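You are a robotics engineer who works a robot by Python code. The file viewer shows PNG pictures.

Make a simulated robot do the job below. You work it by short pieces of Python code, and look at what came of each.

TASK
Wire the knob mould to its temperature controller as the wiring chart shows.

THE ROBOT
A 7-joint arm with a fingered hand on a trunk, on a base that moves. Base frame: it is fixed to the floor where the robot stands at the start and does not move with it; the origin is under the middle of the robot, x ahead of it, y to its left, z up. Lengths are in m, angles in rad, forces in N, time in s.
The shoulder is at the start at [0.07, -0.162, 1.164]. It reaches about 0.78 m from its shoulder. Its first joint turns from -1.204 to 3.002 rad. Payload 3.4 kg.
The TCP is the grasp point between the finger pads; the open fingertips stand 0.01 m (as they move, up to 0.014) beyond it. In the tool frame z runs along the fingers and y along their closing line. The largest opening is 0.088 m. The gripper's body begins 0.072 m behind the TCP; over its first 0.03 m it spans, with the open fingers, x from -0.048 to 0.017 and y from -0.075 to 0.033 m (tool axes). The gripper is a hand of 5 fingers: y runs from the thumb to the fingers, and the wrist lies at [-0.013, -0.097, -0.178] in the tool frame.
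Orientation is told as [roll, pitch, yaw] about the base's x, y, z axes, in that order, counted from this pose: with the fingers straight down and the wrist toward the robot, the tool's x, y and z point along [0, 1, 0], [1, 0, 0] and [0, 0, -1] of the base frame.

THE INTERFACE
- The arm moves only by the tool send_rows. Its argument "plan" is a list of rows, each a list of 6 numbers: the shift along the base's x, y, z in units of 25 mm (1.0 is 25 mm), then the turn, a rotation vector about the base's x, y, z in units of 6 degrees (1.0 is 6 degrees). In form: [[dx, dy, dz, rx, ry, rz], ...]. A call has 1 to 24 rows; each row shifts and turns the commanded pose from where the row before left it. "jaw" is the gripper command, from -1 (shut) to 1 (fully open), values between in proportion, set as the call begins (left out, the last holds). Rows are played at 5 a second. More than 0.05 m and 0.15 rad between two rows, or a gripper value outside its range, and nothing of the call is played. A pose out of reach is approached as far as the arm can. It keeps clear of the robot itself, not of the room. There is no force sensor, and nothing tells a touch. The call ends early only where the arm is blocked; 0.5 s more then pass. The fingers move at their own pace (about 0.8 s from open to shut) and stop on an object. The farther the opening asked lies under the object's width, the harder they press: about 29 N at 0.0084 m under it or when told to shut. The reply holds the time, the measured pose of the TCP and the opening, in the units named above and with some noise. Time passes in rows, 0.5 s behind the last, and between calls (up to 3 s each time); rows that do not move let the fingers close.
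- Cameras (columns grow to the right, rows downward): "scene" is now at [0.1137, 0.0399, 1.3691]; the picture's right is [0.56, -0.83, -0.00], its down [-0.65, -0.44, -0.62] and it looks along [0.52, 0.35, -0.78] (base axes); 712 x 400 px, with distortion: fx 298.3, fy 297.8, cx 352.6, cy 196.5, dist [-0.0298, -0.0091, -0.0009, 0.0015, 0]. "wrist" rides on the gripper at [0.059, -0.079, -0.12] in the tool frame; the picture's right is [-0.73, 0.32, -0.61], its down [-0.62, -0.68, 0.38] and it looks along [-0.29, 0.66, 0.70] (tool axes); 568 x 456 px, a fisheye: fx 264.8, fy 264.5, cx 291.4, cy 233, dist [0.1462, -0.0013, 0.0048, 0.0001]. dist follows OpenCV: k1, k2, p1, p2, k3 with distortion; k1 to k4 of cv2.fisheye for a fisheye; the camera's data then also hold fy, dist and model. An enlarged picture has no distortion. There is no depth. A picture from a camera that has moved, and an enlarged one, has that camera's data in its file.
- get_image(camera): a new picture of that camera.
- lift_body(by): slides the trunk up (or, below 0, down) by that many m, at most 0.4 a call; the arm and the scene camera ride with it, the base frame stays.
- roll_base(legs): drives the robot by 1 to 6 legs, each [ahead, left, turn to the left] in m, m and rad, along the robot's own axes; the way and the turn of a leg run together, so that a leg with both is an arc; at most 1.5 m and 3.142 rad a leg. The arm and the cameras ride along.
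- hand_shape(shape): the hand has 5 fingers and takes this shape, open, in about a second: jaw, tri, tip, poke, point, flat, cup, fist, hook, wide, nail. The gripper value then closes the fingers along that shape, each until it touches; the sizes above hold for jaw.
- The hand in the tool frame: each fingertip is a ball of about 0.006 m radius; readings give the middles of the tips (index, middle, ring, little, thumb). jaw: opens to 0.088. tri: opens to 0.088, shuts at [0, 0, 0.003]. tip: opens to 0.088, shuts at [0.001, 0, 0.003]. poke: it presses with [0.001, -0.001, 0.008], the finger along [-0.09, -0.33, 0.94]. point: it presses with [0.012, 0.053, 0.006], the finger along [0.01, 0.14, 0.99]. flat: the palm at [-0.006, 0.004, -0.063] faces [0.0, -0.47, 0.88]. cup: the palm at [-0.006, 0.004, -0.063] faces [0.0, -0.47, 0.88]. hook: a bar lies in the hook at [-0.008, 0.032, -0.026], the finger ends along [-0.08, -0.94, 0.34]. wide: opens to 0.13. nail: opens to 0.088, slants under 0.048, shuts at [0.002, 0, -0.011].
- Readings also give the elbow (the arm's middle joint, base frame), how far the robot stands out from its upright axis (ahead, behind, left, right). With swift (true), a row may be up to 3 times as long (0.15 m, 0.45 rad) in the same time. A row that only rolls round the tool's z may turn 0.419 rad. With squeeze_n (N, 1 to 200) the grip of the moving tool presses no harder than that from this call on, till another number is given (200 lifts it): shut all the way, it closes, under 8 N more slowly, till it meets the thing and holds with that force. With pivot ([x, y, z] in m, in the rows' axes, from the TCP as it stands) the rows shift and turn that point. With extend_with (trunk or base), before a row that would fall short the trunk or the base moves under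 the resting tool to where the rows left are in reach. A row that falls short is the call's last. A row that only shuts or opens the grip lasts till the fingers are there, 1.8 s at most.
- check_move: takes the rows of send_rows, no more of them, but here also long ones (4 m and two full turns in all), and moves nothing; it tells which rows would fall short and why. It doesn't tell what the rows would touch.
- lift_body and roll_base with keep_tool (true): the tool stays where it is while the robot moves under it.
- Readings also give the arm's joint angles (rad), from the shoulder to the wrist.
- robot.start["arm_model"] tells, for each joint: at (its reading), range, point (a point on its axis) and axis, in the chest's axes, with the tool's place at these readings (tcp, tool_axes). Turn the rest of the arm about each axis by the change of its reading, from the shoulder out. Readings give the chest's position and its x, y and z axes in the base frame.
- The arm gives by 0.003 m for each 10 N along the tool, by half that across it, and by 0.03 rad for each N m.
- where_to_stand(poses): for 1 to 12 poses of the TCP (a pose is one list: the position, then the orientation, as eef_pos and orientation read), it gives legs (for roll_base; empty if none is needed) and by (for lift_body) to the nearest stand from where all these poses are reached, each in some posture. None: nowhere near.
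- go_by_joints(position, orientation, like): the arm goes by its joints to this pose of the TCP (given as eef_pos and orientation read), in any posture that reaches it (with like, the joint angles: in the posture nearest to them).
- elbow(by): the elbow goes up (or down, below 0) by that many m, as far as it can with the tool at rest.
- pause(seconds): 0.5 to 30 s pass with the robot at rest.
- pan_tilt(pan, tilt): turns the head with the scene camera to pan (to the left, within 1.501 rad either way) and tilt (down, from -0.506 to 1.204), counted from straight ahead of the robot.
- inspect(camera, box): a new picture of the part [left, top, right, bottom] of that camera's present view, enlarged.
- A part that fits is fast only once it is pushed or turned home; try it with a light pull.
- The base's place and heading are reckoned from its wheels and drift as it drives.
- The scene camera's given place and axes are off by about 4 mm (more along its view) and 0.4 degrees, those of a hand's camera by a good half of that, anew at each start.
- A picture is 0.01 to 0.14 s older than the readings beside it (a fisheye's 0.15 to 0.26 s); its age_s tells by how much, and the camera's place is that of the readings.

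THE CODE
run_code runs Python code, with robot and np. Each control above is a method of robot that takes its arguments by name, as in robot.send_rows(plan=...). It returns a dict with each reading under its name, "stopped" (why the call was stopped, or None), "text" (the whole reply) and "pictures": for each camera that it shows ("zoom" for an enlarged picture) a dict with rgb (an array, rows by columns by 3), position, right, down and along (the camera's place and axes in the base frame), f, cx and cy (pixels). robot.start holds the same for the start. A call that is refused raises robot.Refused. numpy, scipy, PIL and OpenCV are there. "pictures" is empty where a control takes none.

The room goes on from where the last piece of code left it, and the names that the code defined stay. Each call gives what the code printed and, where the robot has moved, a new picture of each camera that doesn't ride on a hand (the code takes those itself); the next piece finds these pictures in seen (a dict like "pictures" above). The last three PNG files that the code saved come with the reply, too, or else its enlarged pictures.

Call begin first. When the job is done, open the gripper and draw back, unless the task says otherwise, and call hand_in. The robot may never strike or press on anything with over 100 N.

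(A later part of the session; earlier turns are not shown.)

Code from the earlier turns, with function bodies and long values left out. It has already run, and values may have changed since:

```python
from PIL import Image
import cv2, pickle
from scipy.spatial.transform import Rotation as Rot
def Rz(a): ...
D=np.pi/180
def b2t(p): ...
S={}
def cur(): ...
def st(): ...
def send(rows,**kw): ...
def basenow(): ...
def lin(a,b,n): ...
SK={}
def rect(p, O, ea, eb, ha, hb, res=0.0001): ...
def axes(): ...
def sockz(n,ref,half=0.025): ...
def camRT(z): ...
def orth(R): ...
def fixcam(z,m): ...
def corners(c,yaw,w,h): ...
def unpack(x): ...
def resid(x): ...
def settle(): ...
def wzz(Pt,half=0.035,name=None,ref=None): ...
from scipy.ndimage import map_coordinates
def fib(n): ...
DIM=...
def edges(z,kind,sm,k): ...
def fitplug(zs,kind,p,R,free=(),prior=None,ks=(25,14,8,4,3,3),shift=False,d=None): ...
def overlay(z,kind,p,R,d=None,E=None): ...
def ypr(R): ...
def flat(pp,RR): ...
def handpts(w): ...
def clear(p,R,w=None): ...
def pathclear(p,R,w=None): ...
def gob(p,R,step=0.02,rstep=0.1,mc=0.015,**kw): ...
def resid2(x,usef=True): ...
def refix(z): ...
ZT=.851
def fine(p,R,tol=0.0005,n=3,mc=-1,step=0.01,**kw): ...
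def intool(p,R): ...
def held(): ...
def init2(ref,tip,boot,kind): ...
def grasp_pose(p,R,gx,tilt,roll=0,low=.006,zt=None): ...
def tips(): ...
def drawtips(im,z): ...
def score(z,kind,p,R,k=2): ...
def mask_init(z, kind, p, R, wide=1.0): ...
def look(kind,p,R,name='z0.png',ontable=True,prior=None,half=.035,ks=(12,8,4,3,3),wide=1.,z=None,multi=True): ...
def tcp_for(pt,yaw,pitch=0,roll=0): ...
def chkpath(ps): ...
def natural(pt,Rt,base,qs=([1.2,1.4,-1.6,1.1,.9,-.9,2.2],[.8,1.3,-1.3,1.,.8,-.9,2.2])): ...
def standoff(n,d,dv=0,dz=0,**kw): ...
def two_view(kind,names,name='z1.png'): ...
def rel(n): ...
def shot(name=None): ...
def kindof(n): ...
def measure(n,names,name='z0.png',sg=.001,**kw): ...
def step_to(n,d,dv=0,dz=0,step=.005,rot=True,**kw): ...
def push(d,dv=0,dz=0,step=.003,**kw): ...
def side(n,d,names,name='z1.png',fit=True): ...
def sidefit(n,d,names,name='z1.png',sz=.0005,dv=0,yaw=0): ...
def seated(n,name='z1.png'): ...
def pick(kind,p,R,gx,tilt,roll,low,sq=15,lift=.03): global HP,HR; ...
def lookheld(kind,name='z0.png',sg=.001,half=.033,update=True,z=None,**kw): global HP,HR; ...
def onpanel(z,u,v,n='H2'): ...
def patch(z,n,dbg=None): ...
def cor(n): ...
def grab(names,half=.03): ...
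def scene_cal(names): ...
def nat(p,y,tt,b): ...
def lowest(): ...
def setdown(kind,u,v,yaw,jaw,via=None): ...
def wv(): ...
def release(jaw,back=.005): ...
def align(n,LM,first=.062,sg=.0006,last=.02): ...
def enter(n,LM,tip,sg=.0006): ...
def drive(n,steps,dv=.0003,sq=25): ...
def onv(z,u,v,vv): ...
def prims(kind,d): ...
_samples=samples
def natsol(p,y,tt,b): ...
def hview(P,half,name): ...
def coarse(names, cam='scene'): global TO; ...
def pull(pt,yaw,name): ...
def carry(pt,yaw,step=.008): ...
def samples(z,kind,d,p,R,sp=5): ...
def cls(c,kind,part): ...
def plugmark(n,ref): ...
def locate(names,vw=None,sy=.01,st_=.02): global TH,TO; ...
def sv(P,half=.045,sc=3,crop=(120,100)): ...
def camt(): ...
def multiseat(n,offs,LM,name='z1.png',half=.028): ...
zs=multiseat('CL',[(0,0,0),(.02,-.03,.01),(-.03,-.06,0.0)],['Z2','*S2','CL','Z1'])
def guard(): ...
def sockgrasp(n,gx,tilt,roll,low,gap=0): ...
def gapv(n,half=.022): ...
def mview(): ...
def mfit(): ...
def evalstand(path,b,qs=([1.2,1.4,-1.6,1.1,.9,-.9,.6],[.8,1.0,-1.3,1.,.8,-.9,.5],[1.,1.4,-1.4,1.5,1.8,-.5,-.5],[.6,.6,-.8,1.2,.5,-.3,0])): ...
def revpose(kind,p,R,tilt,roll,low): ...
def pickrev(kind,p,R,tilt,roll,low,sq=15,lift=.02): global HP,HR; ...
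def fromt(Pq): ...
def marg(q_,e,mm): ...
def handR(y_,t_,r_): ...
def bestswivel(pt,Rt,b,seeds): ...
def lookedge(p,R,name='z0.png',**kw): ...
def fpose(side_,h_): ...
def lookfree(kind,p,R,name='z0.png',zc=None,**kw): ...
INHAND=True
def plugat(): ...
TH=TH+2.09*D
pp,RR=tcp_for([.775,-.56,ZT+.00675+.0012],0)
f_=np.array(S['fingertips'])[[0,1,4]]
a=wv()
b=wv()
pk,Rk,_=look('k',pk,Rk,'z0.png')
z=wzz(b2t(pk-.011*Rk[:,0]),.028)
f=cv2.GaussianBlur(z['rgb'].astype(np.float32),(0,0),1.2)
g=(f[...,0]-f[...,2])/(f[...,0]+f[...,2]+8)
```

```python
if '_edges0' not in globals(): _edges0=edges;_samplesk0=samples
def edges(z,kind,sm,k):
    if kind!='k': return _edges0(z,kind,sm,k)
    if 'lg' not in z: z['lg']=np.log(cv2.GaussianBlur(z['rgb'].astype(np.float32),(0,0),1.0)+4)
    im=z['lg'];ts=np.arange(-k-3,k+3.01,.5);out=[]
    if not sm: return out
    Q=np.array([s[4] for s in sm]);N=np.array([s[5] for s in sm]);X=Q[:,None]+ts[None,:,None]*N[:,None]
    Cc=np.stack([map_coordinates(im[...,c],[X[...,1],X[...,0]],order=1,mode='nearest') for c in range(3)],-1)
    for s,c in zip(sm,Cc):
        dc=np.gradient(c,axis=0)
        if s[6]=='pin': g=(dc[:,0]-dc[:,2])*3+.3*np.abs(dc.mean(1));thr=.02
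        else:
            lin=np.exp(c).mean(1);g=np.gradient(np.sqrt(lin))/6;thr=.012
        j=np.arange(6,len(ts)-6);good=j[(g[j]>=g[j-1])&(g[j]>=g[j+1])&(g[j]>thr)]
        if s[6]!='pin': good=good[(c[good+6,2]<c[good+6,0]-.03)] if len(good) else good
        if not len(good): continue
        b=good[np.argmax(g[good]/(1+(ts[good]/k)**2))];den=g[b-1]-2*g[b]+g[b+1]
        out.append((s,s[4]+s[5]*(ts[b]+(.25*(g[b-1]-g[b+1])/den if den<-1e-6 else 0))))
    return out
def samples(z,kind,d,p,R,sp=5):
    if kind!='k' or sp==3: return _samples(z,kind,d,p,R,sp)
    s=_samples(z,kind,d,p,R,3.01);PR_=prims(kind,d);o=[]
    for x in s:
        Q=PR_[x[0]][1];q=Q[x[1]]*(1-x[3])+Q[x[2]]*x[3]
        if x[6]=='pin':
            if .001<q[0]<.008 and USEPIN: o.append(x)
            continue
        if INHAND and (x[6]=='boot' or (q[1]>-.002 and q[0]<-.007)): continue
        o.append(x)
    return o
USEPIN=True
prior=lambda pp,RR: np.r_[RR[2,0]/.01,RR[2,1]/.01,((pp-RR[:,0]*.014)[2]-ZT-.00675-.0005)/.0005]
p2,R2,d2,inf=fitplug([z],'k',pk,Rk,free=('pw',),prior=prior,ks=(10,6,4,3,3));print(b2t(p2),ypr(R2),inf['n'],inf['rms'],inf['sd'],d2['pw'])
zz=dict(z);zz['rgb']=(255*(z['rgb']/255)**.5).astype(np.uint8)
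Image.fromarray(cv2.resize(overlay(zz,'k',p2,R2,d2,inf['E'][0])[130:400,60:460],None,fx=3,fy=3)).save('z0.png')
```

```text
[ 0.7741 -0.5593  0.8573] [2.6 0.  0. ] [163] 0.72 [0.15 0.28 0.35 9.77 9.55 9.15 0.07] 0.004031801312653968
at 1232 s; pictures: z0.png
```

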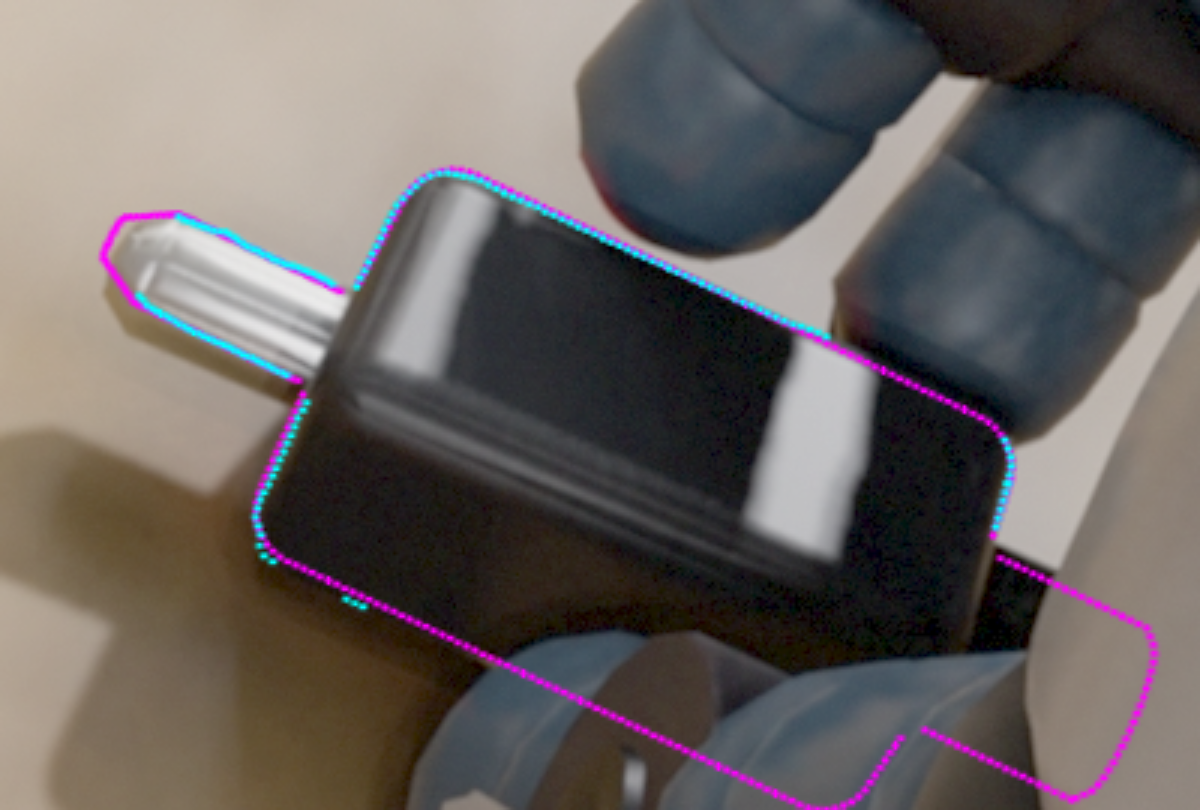

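```python
DIM['k'].update(pw=.005,pt=.005,H=.014,W=.014)
def samples(z,kind,d,p,R,sp=5):
    if kind!='k' or sp==3: return _samples(z,kind,d,p,R,sp)
    s=_samples(z,kind,d,p,R,3.01);PR_=prims(kind,d);o=[]
    for x in s:
        Q=PR_[x[0]][1];q=Q[x[1]]*(1-x[3])+Q[x[2]]*x[3]
        if x[6]=='pin':
            if .001<q[0]<.008 and q[1]<0 and USEPIN: o.append(x)
            continue
        if INHAND and (x[6]=='boot' or (q[1]>-.002 and q[0]<-.007)): continue
        o.append(x)
    return o
def show_k(z,p,R,E=None,name='z0.png'):
    zz=dict(z);zz['rgb']=(255*(z['rgb']/255)**.5).astype(np.uint8)
    Image.fromarray(cv2.resize(overlay(zz,'k',p,R,None,E)[130:400,60:460],None,fx=2.5,fy=2.5)).save(name)
def flatfit(p,R,name):
    shot();z=wzz(b2t(p-.011*R[:,0]),.028)
    prior=lambda pp,RR: np.r_[RR[2,0]/.01,RR[2,1]/.02,((pp-RR[:,0]*.014)[2]-ZT-.007)/.0005]
    p2,R2,d2,inf=fitplug([z],'k',p,R,prior=prior,ks=(12,8,4,3,3));print(b2t(p2),ypr(R2),inf['n'],inf['rms'],inf['sd']);show_k(z,p2,R2,inf['E'][0],name);return p2,R2
pk,Rk=flatfit(p2,R2,'z0.png')
gp,gR=grasp_pose(pk,Rk,.016,25,4,.0056);pc,Rc=cur();print((Rz(-TH)@(gp-pc)*1000).round(1))
gob(gp,gR,mc=-1,step=.001,rstep=.025,jaw=-.55);settle();st()
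pk,Rk=flatfit(pk,Rk,'z1.png')
```

```text
[ 0.7741 -0.5591  0.8569] [ 3.8  0.1 -0.2] [135] 0.51 [ 0.14  0.25  0.32 16.71 12.82  9.15]
tip heights [11.3  5.6  8.1]
[ 0.5 -2.7 -2.2]
tcp(t) [ 0.7556 -0.5605  0.861 ] yaw 3.7 tilt 24.6 roll 3.8 w 0.019 q [0.948, 1.843, -2.128, 1.599, -2.663, 0.798, 0.014] elbow [ 0.54 -0.46  1.24] stopped None
[ 0.7737 -0.5586  0.8573] [ 4.7  0.1 -0.1] [137] 0.54 [ 0.14  0.19  0.34 15.55 12.7   7.64]
at 1235 s; pictures: scene, z0.png, z1.png
```

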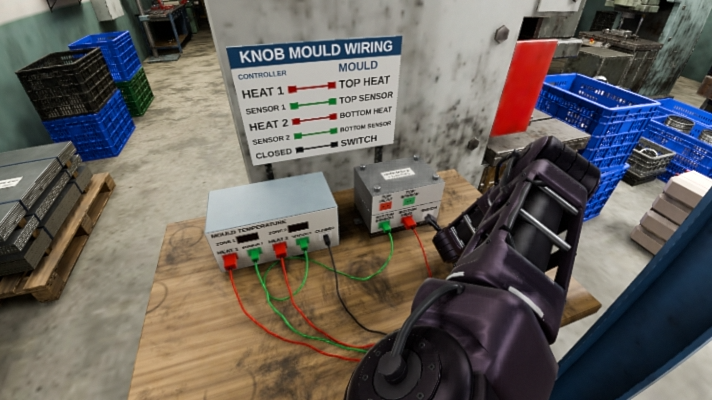

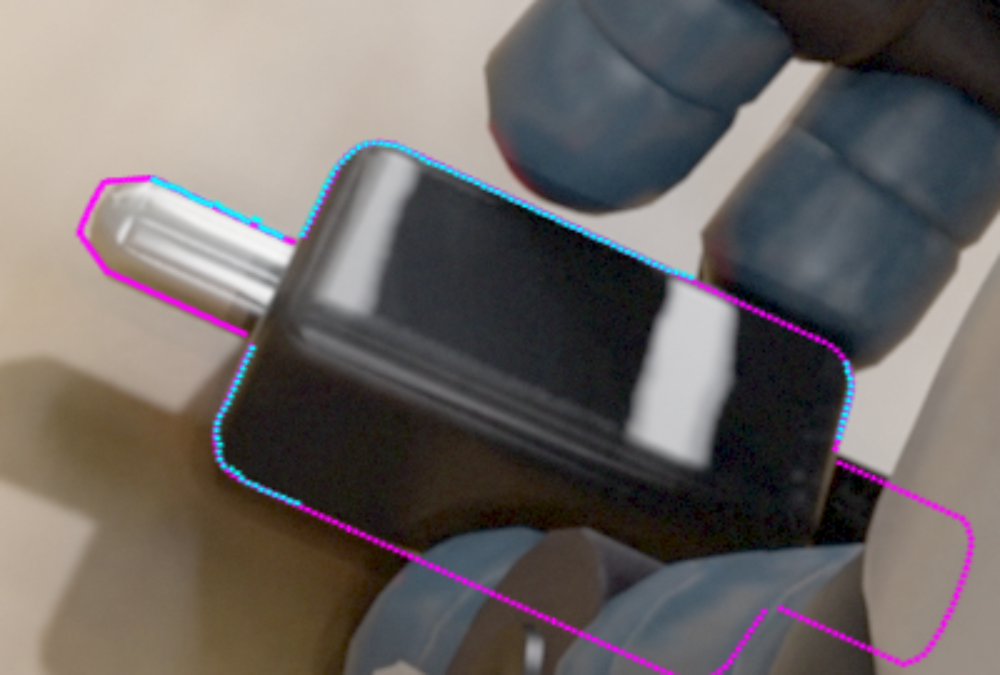

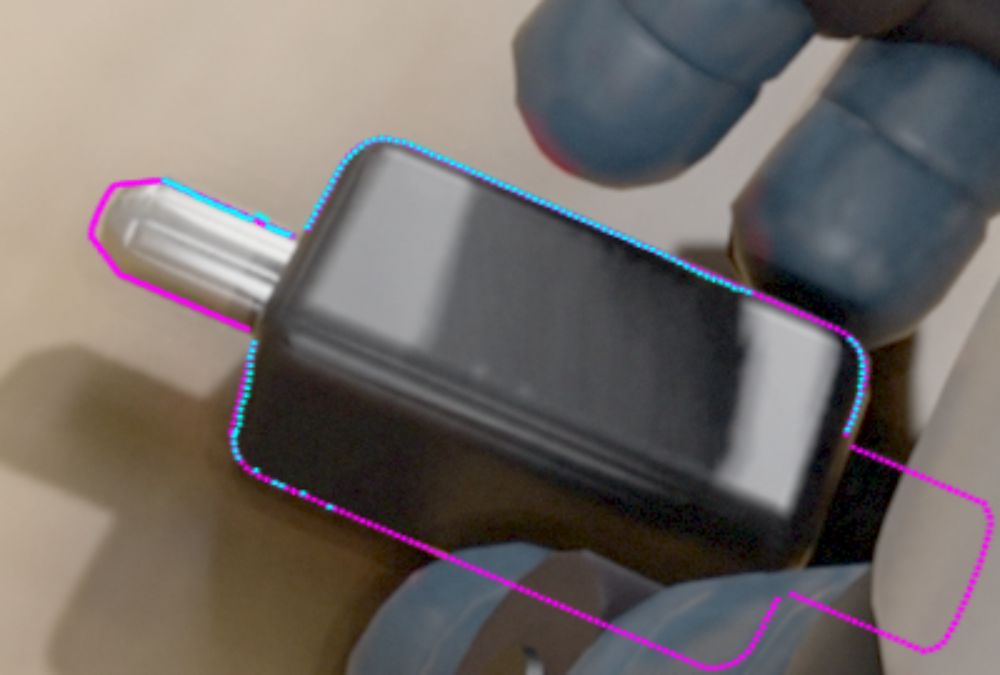

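```python
send([[0]*6]*2,jaw=-1,squeeze_n=18);settle();print(S['width'],np.array(S['fingertips'])[[0,1,4]].ravel())
pk,Rk=flatfit(pk,Rk,'z0.png');HP,HR=intool(pk,Rk);print('grip in plug',(HR.T@(tips()-HP)*1000).round(1));a=wv()
def heldk(update=True,name='z1.png',sr=.03):
    global HP,HR
    shot();p,R=held();z=wzz(b2t(p-.011*R[:,0]),.028);c0=p-.016*R[:,0]
    prior=lambda pp,RR: np.r_[(pp-.016*RR[:,0]-c0)/.0006,Rot.from_matrix(R.T@RR).as_rotvec()/[.05,sr,.05]]
    p2,R2,_,inf=fitplug([z],'k',p,R,prior=prior,ks=(8,4,3,3));hp,hr=intool(p2,R2)
    print(' slip',((hp-HP)*1000).round(2),(Rot.from_matrix(HR.T@hr).as_rotvec()/D).round(1),inf['n'],inf['rms'])
    if name: show_k(z,p2,R2,inf['E'][0],name)
    if update: HP,HR=hp,hr
pc,Rc=cur();gob(pc+[0,0,.035],Rc,mc=-1,step=.006);settle();b=wv();heldk()
Image.fromarray(np.hstack([a,b])).save('z2.png');chkpath([standoff('SW',.07),standoff('SW',-.008)]);print(clear(*standoff('SW',-.005)))
```

```text
0.0086 [ 0.0074  0.0089  0.004  -0.0066  0.0103  0.0034 -0.0001 -0.0119  0.0024]
[ 0.7735 -0.5571  0.8571] [ 7.8  0.1 -0.2] [100] 0.69 [ 0.16  0.21  0.37 16.15 13.5   8.22]
grip in plug [-16.8   1.    2.8]
 slip [0.08 0.26 0.47] [-1.1  0.5 -1.1] [116] 0.49
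every row is in reach

{'ctl': (0.1389, 36), 'mould': (0.0039, 37), 'table': (0.0398, 1), 'chart': (0.1829, 37), 'wall': (0.2729, 37), 'pillar': (0.3252, 15), 'post': (0.3661, 37)}
at 1239 s; pictures: scene, z0.png, z1.png, z2.png
```

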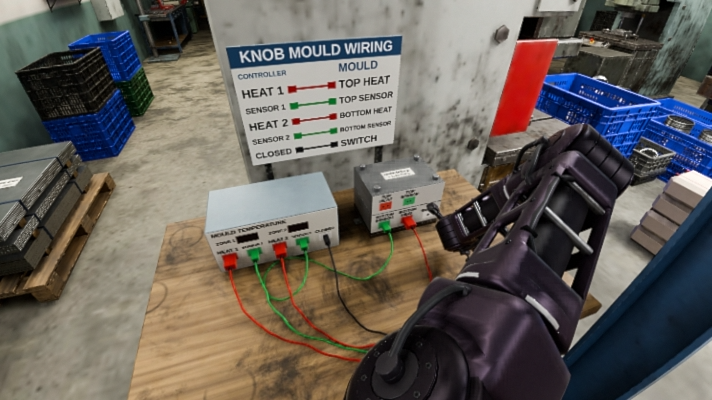

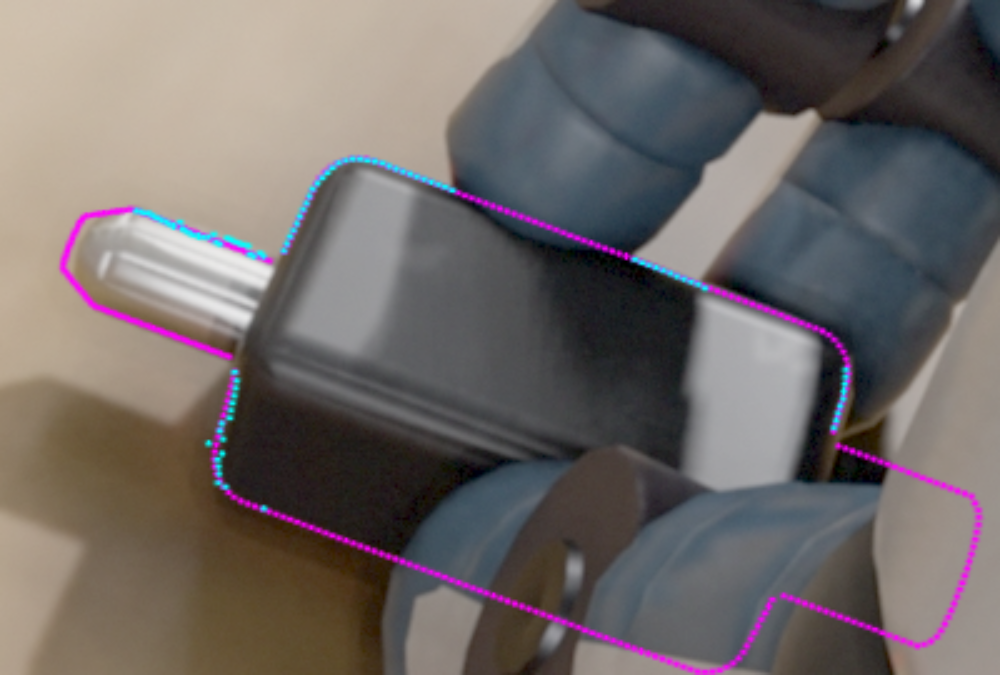

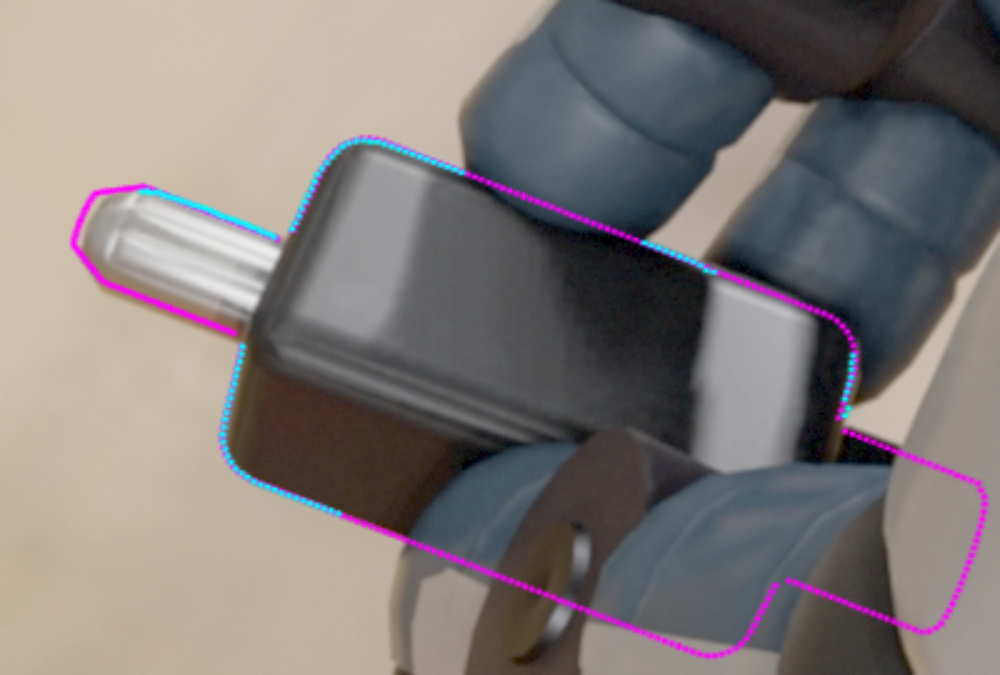

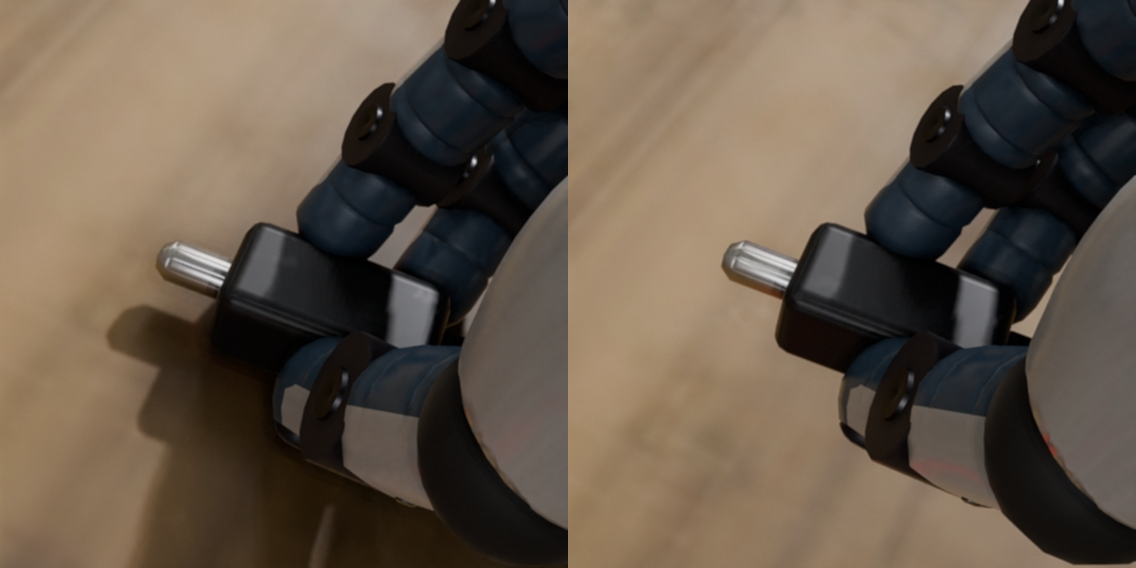

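```python
p_,R_=held();pt=b2t(p_);pp,RR=tcp_for([pt[0],pt[1],ZT+.0068],5)
send([[0]*6],jaw=-1,squeeze_n=7);gob(pp,RR,step=.005,mc=-1);settle()
send([[0]*6]*3,jaw=-.55);settle();shot();pk,Rk=held();pk,Rk=flatfit(pk,Rk,'z0.png')
gp,gR=grasp_pose(pk,Rk,.016,21,4,.0052,zt=pk[2]-.007);pc,Rc=cur();print((Rz(-TH)@(gp-pc)*1000).round(1))
gob(gp,gR,mc=-1,step=.001,rstep=.025);settle();st();pk,Rk=flatfit(pk,Rk,'z0.png')
pc,Rc=cur();print('tips in plug',((pc+np.array(S['fingertips'])[[0,1,4]]@Rc.T-pk)@Rk*1000).round(1))
```

```text
[ 0.7742 -0.5573  0.857 ] [7.6 0.  0.1] [137] 0.66 [ 0.17  0.22  0.42 16.04 13.48  7.38]
tip heights [9.5 4.6 6.7]
[ 1.6  0.8 -4. ]
tcp(t) [ 0.7561 -0.5585  0.8615] yaw 7.4 tilt 21.0 roll 4.0 w 0.0195 q [0.895, 1.843, -2.082, 1.583, -2.632, 0.75, -0.087] elbow [ 0.54 -0.46  1.25] stopped None
[ 0.7736 -0.5575  0.8576] [ 7.4  0.  -0.2] [129] 0.5 [ 0.14  0.2   0.35 15.84 13.43  7.79]
tips in plug [[ -9.6 -15.9   5.4]
 [-23.8 -17.    0. ]
 [-17.3  16.5   2. ]]
at 1246 s; pictures: scene, z0.png
```

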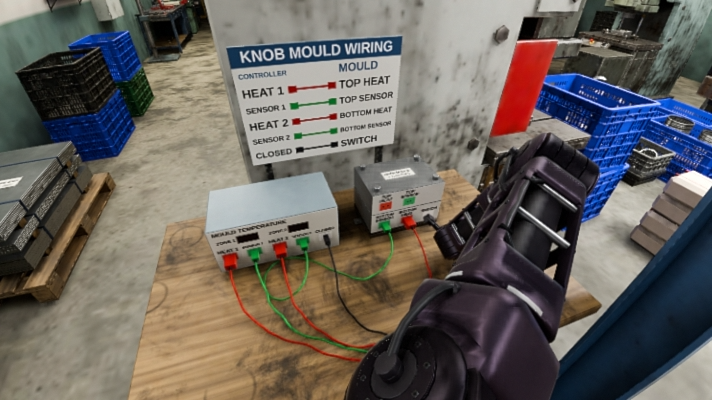

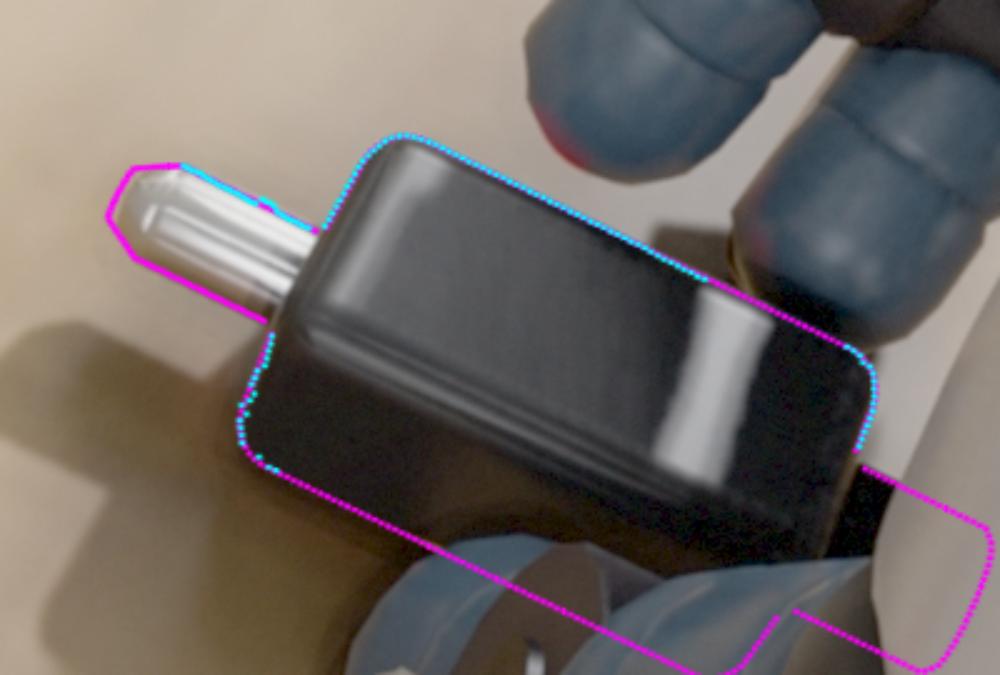

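```python
INHAND=False;USEPIN=False
for z_ in zs: z_['cx']=z_['cx0'];z_['cy']=z_['cy0']
p2,R2,d2,inf=fitplug(zs,'k',SK['CL']+[-.0005,.0003,0],Rz(-3.3*D),free=('L','W','H','r'),ks=(8,4,3,3),shift=True);print((p2-SK['CL'])*1000,{k:round(d2[k]*1000,2) for k in 'LWHr'},inf['n'],inf['rms'],inf['sd'])
INHAND=True;USEPIN=True
send([[0]*6]*2,jaw=-1,squeeze_n=18);settle();print(S['width'],np.array(S['fingertips'])[[0,1,4]].ravel())
pk,Rk=flatfit(pk,Rk,'z0.png');HP,HR=intool(pk,Rk);print('grip in plug',(HR.T@(tips()-HP)*1000).round(1));a=wv()
pc,Rc=cur();gob(pc+[0,0,.035],Rc,mc=-1,step=.006);settle();b=wv()
Image.fromarray(np.hstack([a,b])).save('z2.png')
shot();p_,R_=held();z=wzz(b2t(p_-.011*R_[:,0]),.028)
prior=lambda pp,RR: np.r_[Rot.from_matrix(R_.T@RR).as_rotvec()/[.04,.02,.05]]
p2,R2,_,inf=fitplug([z],'k',p_,R_,prior=prior,ks=(8,4,3,3));hp,hr=intool(p2,R2);print('free depth: grip in plug',(hr.T@(tips()-hp)*1000).round(1),inf['sd'],ypr(R2))
print((np.array(S['fingertips'])[[0,1,4]]-hp)@hr*1000)
```

```text
[-0.9245  0.6857  1.3334] {'L': np.float64(27.51), 'W': np.float64(13.6), 'H': np.float64(14.09), 'r': np.float64(2.51)} [219, 215, 212] 0.46 [0.34 0.18 0.61 8.22 6.47 1.68 0.14 0.1  0.21 0.13]
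0.0094 [ 0.0076  0.009   0.0036 -0.0072  0.0107  0.0019 -0.0004 -0.0106  0.002 ]
[ 0.7729 -0.557   0.8574] [11.4 -0.   0. ] [92] 0.48 [ 0.18  0.23  0.41 15.95 14.28  8.58]
grip in plug [-16.9   0.7   2.3]
free depth: grip in plug [-17.3   1.8   3.6] [ 0.21  0.3   0.55 21.62 23.36 12.1 ] [11.2  0.8 -0.8]
[[-11.3825  -8.5495   5.6871]
 [-24.1664  -8.6474   1.2528]
 [-16.7858  12.1744   3.7035]]
at 1250 s; pictures: scene, z0.png, z2.png
```

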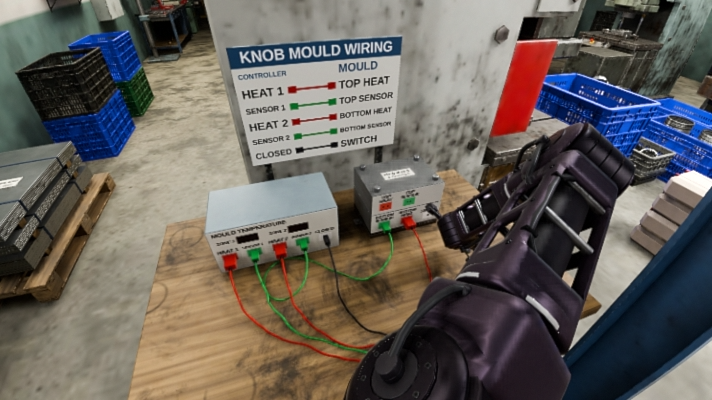

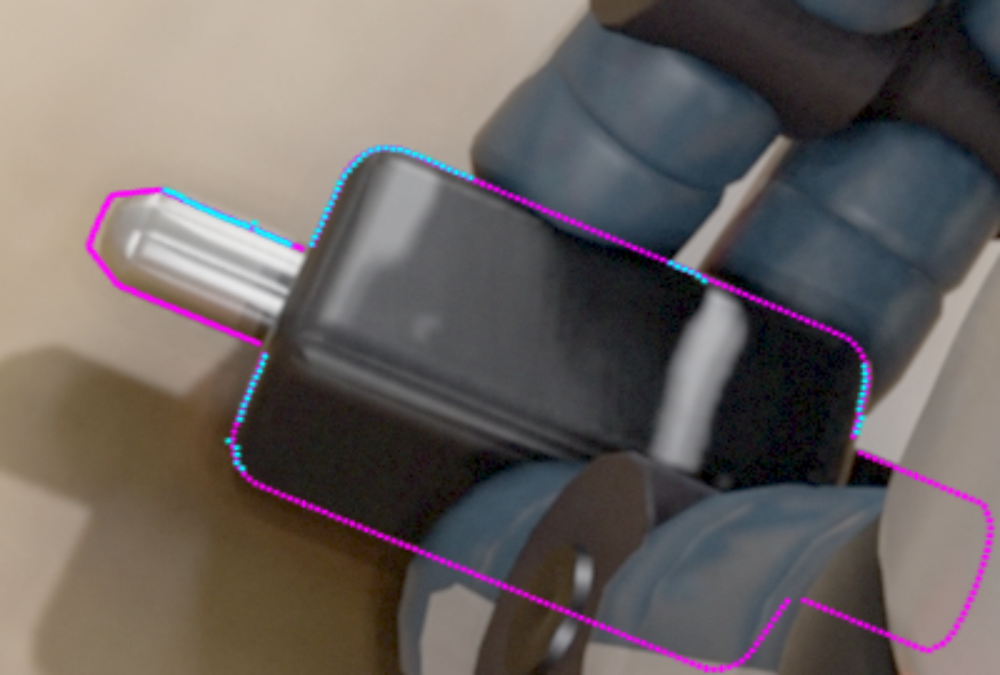

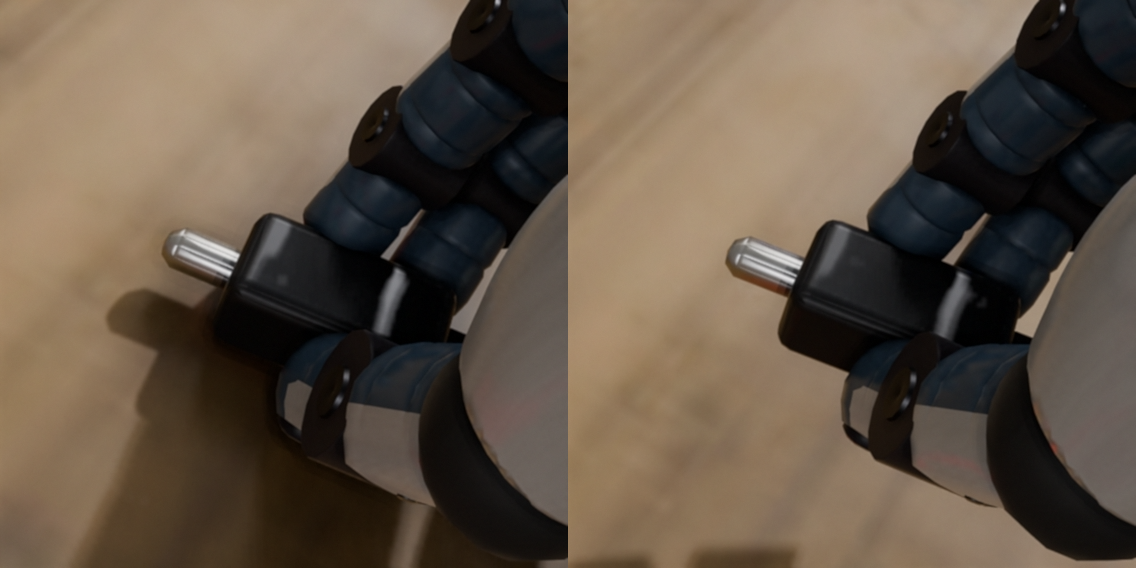

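```python
DIM['k'].update(L=.0275,W=.0137,H=.0138,r=.0024)
def heldk(update=True,name='z1.png',sr=.02):
    global HP,HR
    shot();p,R=held();z=wzz(b2t(p-.011*R[:,0]),.028);pc,Rc=cur();g=pc+Rc@tips()
    prior=lambda pp,RR: np.r_[((g-pp)@RR[:,1]-.0001)/.0004,((g-pp)@RR[:,2]-.0008)/.0008,Rot.from_matrix(R.T@RR).as_rotvec()/[.04,sr,.05]]
    p2,R2,_,inf=fitplug([z],'k',p,R,prior=prior,ks=(8,4,3,3));hp,hr=intool(p2,R2)
    print(' slip',((hp-HP)*1000).round(2),(Rot.from_matrix(HR.T@hr).as_rotvec()/D).round(1),inf['n'],inf['rms'],'grip',(hr.T@(tips()-hp)*1000).round(1))
    if name: show_k(z,p2,R2,inf['E'][0],name)
    if update: HP,HR=hp,hr
heldk()
LM=['SW','TS']
gob(*standoff('SW',.065),step=.008,rstep=.05,mc=.008);settle();st();locate(LM,sy=.003);heldk(name=None);rel('SW')
step_to('SW',.036);locate(LM,sy=.003);heldk(name=None);rel('SW')
step_to('SW',.018,rot=False);locate(LM,sy=.002);USEPIN=False;heldk();tip=rel('SW');st()
Image.fromarray(wv()).save('z2.png')
```

```text
slip [ 0.49 -1.84 -1.38] [-0.1  0.6  0.2] [109] 0.45 grip [-17.2   0.1   0.8]
tcp(t) [ 0.7941 -0.5429  0.8986] yaw -4.0 tilt 21.8 roll 3.7 w 0.0081 q [0.913, 1.831, -1.847, 1.529, -2.309, 0.969, -0.321] elbow [ 0.55 -0.46  1.25] stopped None
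located ['SW'] [] shift mm [ 0.36 -2.    0.33] yaw 0.07 rms 0.58
 slip [ 0.36  0.76 -0.05] [ 0.8 -0.4 -2.4] [109] 0.44 grip [-16.7  -0.    0.2]
  rel mm: tip [-55.3  -0.9   0.5] face [-65.3  -0.5   0.4] ypr [-2.1 -0.4  0.9] w 0.0081
located ['SW', 'TS'] [] shift mm [ 0.35  1.6  -0.47] yaw -0.1 rms 2.52
 slip [ 0.16 -0.55  0.57] [-0.6  0.1  1.6] [107] 0.38 grip [-17.1  -0.1   0.6]
  rel mm: tip [-26.1   0.5   0.7] face [-36.1   0.2   0.8] ypr [ 1.5  0.5 -0.8] w 0.0081
located ['SW', 'TS'] [] shift mm [ 0.28 -0.36  0.8 ] yaw 0.07 rms 1.75
 slip [ 0.02 -0.1  -0.08] [-0.5 -0.1  0.3] [78] 0.37 grip [-17.1  -0.1   0.6]
  rel mm: tip [-6.9 -0.  -0.1] face [-16.9  -0.3  -0. ] ypr [ 1.7  0.4 -1.4] w 0.0081
tcp(t) [ 0.8425 -0.5445  0.8987] yaw -2.0 tilt 21.0 roll 4.9 w 0.0081 q [0.915, 1.712, -1.794, 1.293, -2.222, 0.935, -0.503] elbow [ 0.58 -0.43  1.23] stopped None
at 1256 s; pictures: scene, z1.png, z2.png
```

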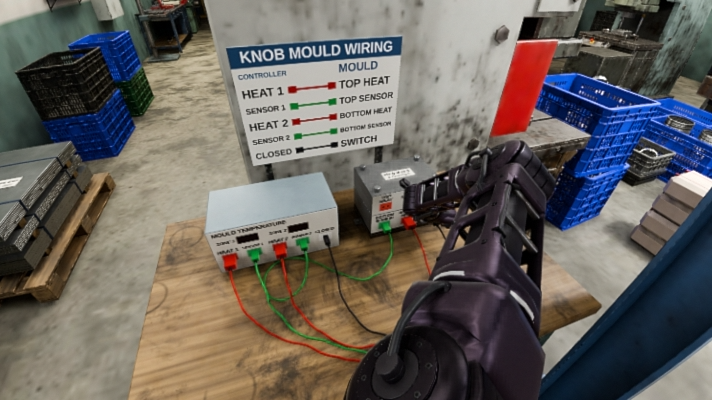

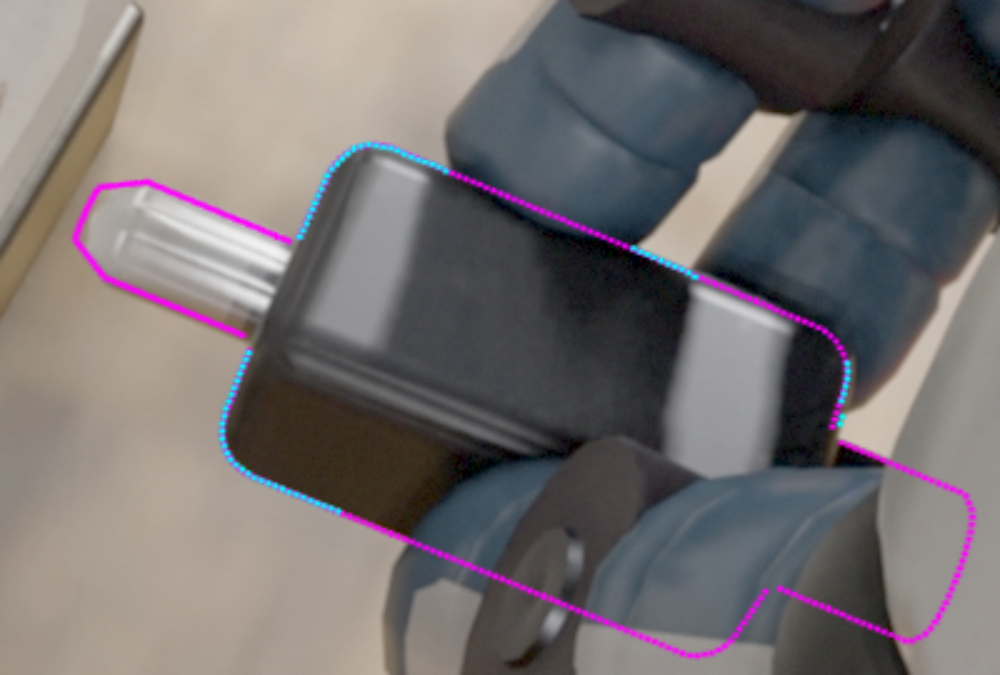

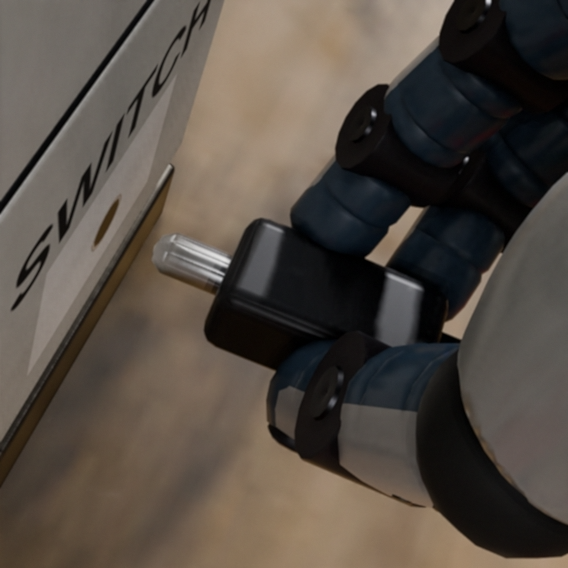

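```python
push(.0053,dv=-.0002,step=.002);a=wv();locate(LM,sy=.002);rel('SW')
Image.fromarray(cv2.resize(a[130:400,60:400],None,fx=3,fy=3,interpolation=cv2.INTER_CUBIC)).save('z2.png')
```

```text
located ['TS'] [] shift mm [-0.7   0.63 -0.49] yaw 0.18 rms 2.9
  rel mm: tip [-2.2  1.  -0.2] face [-12.2   0.7  -0.2] ypr [ 1.6  0.4 -1.4] w 0.0081
at 1258 s; pictures: scene, z2.png
```

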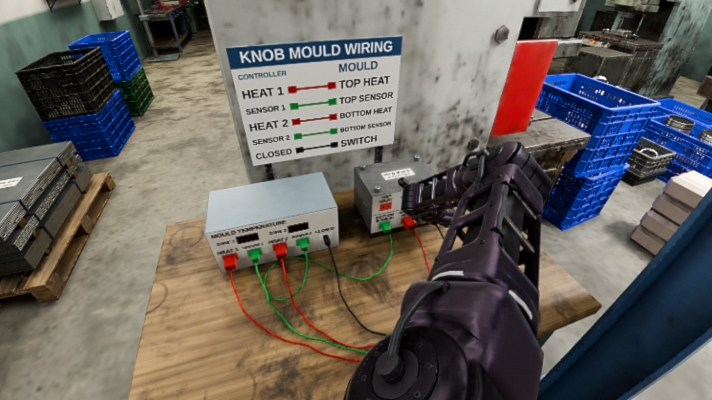

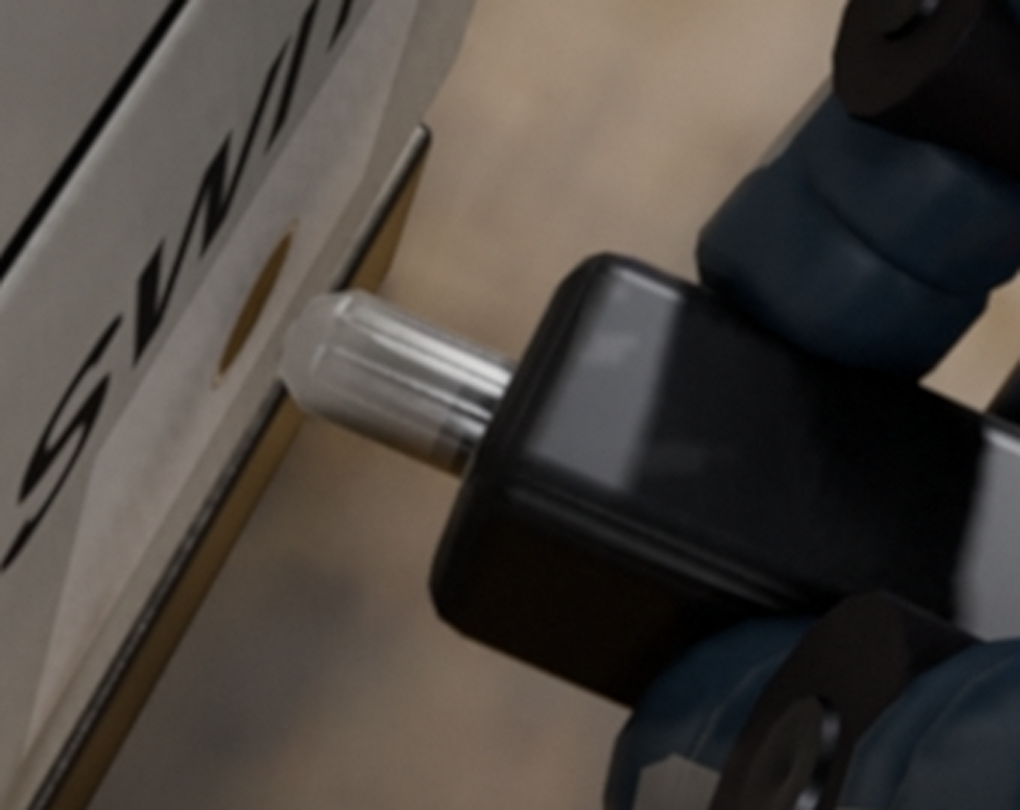

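```python
push(.001,dv=-.0007,step=.001);a=wv();push(.004,step=.0013);b=wv()
Image.fromarray(np.hstack([cv2.resize(x[130:400,60:400],None,fx=2,fy=2,interpolation=cv2.INTER_CUBIC) for x in(a,b)])).save('z2.png');shot();rel('SW')
```

```text
rel mm: tip [ 1.3 -1.5 -2.2] face [-8.7 -1.7 -2.1] ypr [ 1.5  0.4 -1.3] w 0.0085
at 1261 s; pictures: scene, z2.png
```

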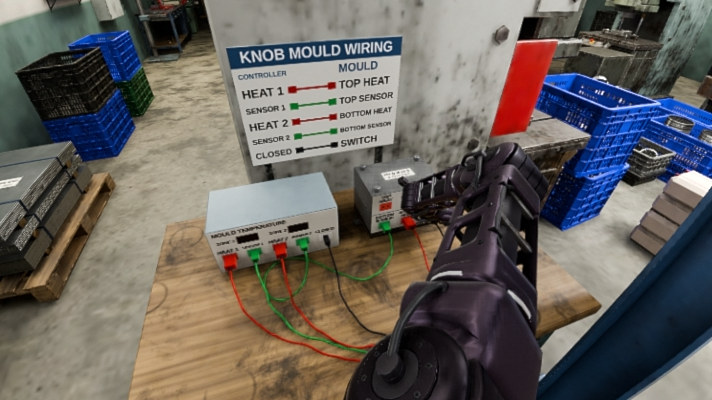

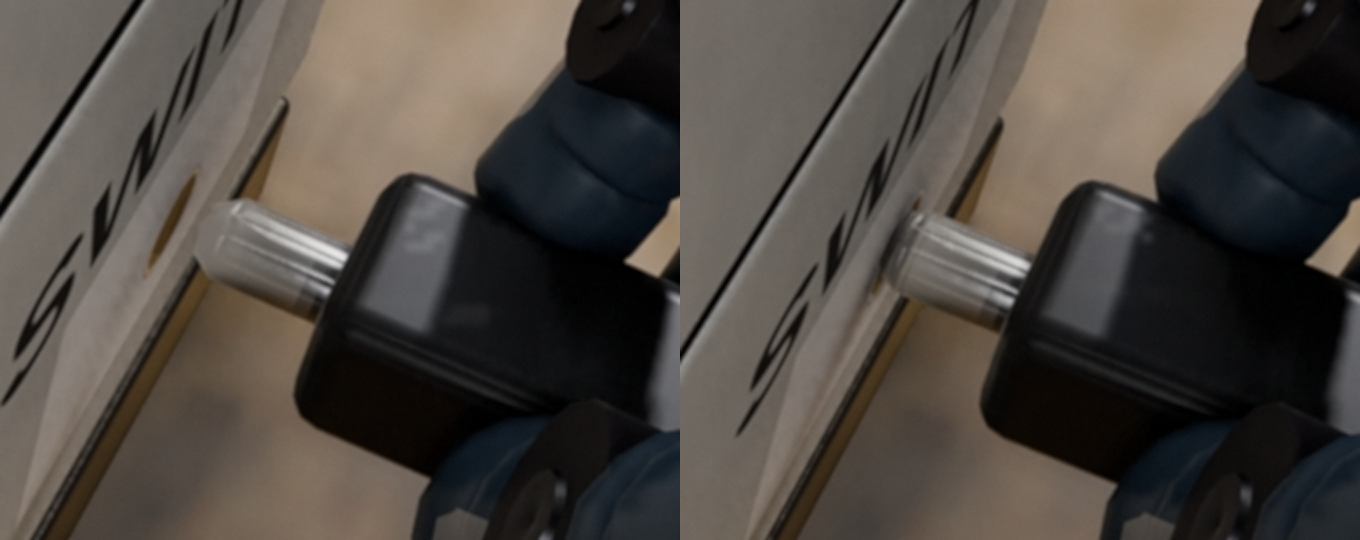

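```python
push(.002,step=.001);c=wv()
Image.fromarray(np.hstack([cv2.resize(x[130:400,60:400],None,fx=2,fy=2,interpolation=cv2.INTER_CUBIC) for x in(b,c)])).save('z2.png');shot();rel('SW');print(np.array(S['fingertips'])[[0,1,4]].ravel())
```

```text
rel mm: tip [ 5.3 -0.3  0.2] face [-4.7 -0.6  0.2] ypr [ 1.5  0.3 -1.4] w 0.0081
[ 0.0039  0.0087  0.0032 -0.0072  0.0091  0.0026 -0.0012 -0.0127  0.0021]
at 1263 s; pictures: scene, z2.png
```

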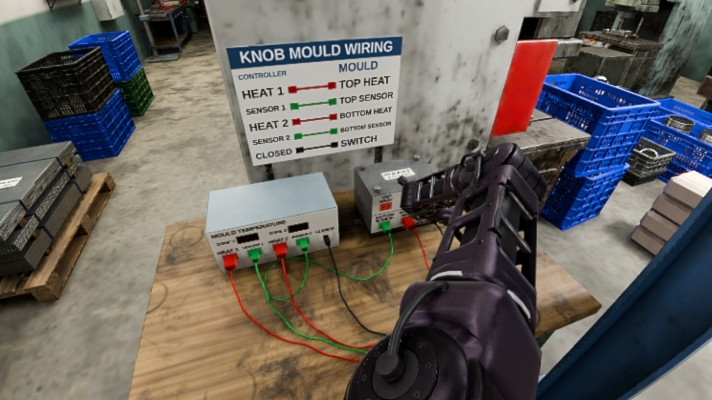

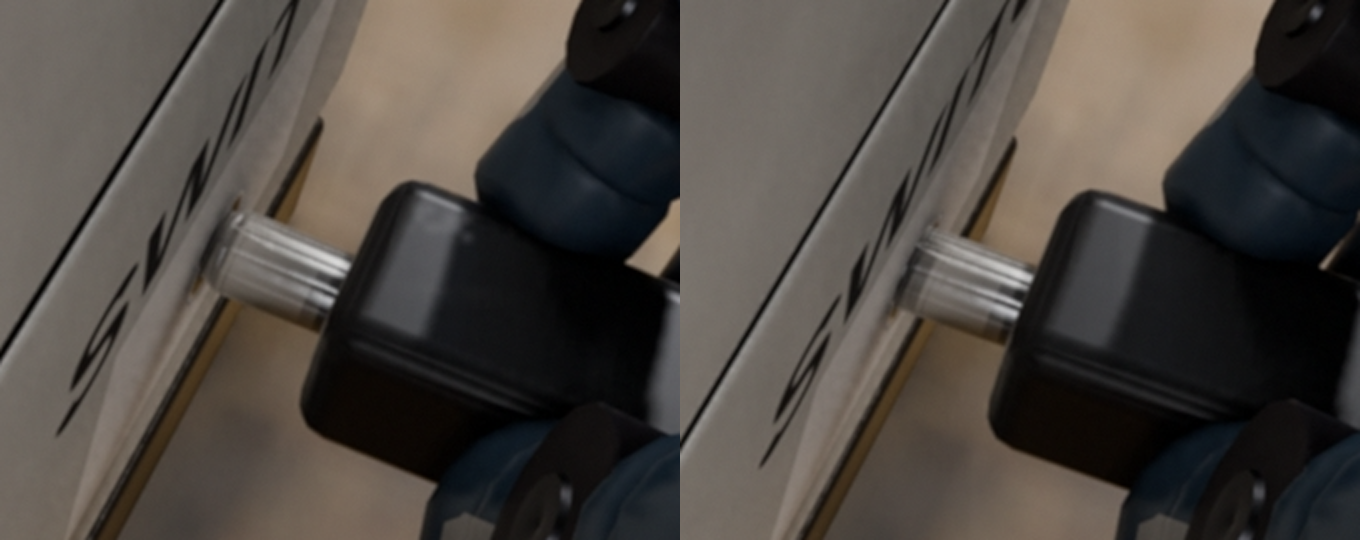

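```python
send([[0]*6],jaw=-1,squeeze_n=23);ims=[]
for d_,dv_ in ((.002,.0012),(.003,.0008),(.003,.0003)):
    push(d_,dv=dv_,step=.001);ims.append(cv2.resize(wv()[130:430,60:460],None,fx=1.5,fy=1.5,interpolation=cv2.INTER_CUBIC));print(np.array(S['fingertips'])[[0,1,4]].ravel())
Image.fromarray(np.hstack(ims)).save('z2.png');shot();rel('SW')
```

```text
[ 0.0031  0.0088  0.0028 -0.0073  0.009   0.0027  0.0004 -0.0114  0.0015]
[ 0.0094  0.008   0.0032 -0.0086  0.0094  0.0026 -0.0027 -0.0126  0.002 ]
[ 0.0054  0.0072  0.0032 -0.0061  0.0085  0.002  -0.0018 -0.0107  0.0018]
  rel mm: tip [ 8.3 -1.   0. ] face [-1.7 -1.3  0.1] ypr [ 1.3  0.5 -1.4] w 0.0069
at 1269 s; pictures: scene, z2.png
```

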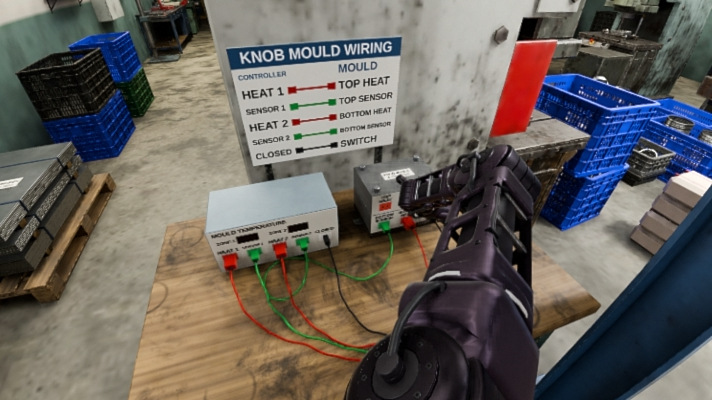

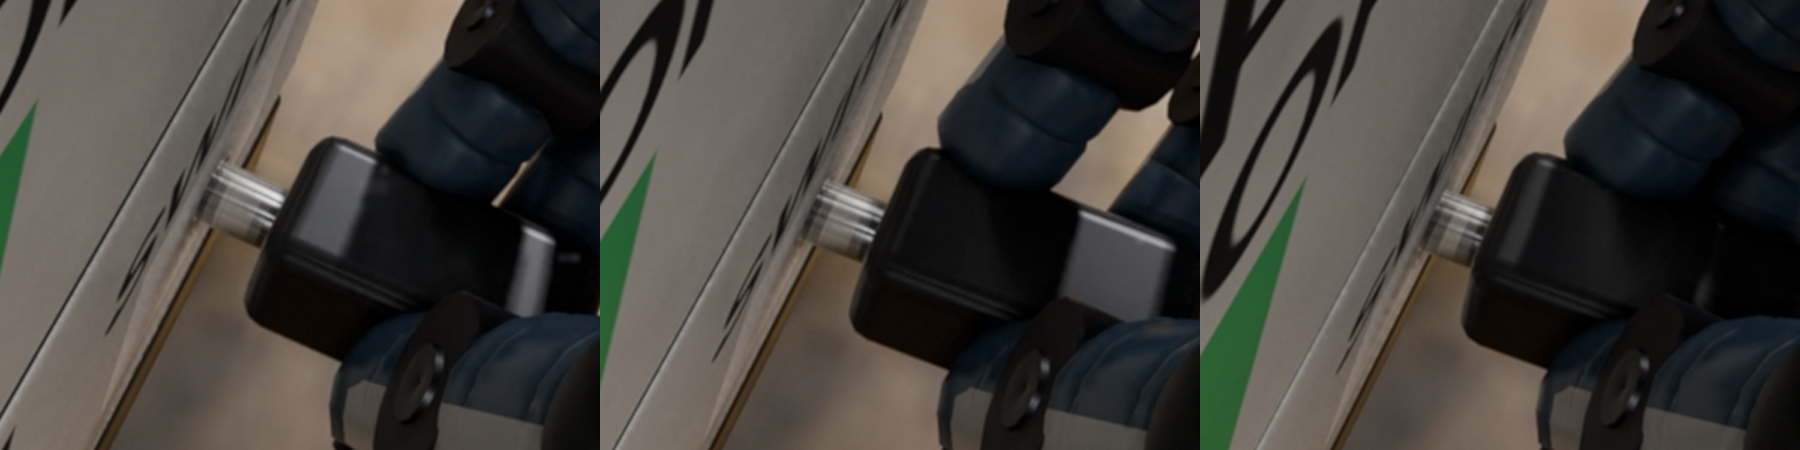

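```python
ims=[]
for d_,dv_ in ((.001,.0015),(.0025,.0005),(.0025,.0002)):
    push(d_,dv=dv_,step=.001);ims.append(cv2.resize(wv()[130:430,100:500],None,fx=1.5,fy=1.5,interpolation=cv2.INTER_CUBIC));print(np.array(S['fingertips'])[[0,1,4]].ravel())
Image.fromarray(np.hstack(ims)).save('z2.png');shot();rel('SW')
```

```text
[ 0.006   0.0089  0.0024 -0.0078  0.0094  0.0016  0.     -0.0115  0.0027]
[ 0.006   0.0089  0.0024 -0.0078  0.0094  0.0016 -0.0014 -0.0123  0.003 ]
[ 0.006   0.0089  0.0024 -0.0086  0.0091  0.0025  0.0001 -0.0108  0.0013]
  rel mm: tip [14.2  1.1  1.1] face [4.2 0.9 1.2] ypr [ 1.2  0.6 -1.6] w 0.0074
at 1274 s; pictures: scene, z2.png
```

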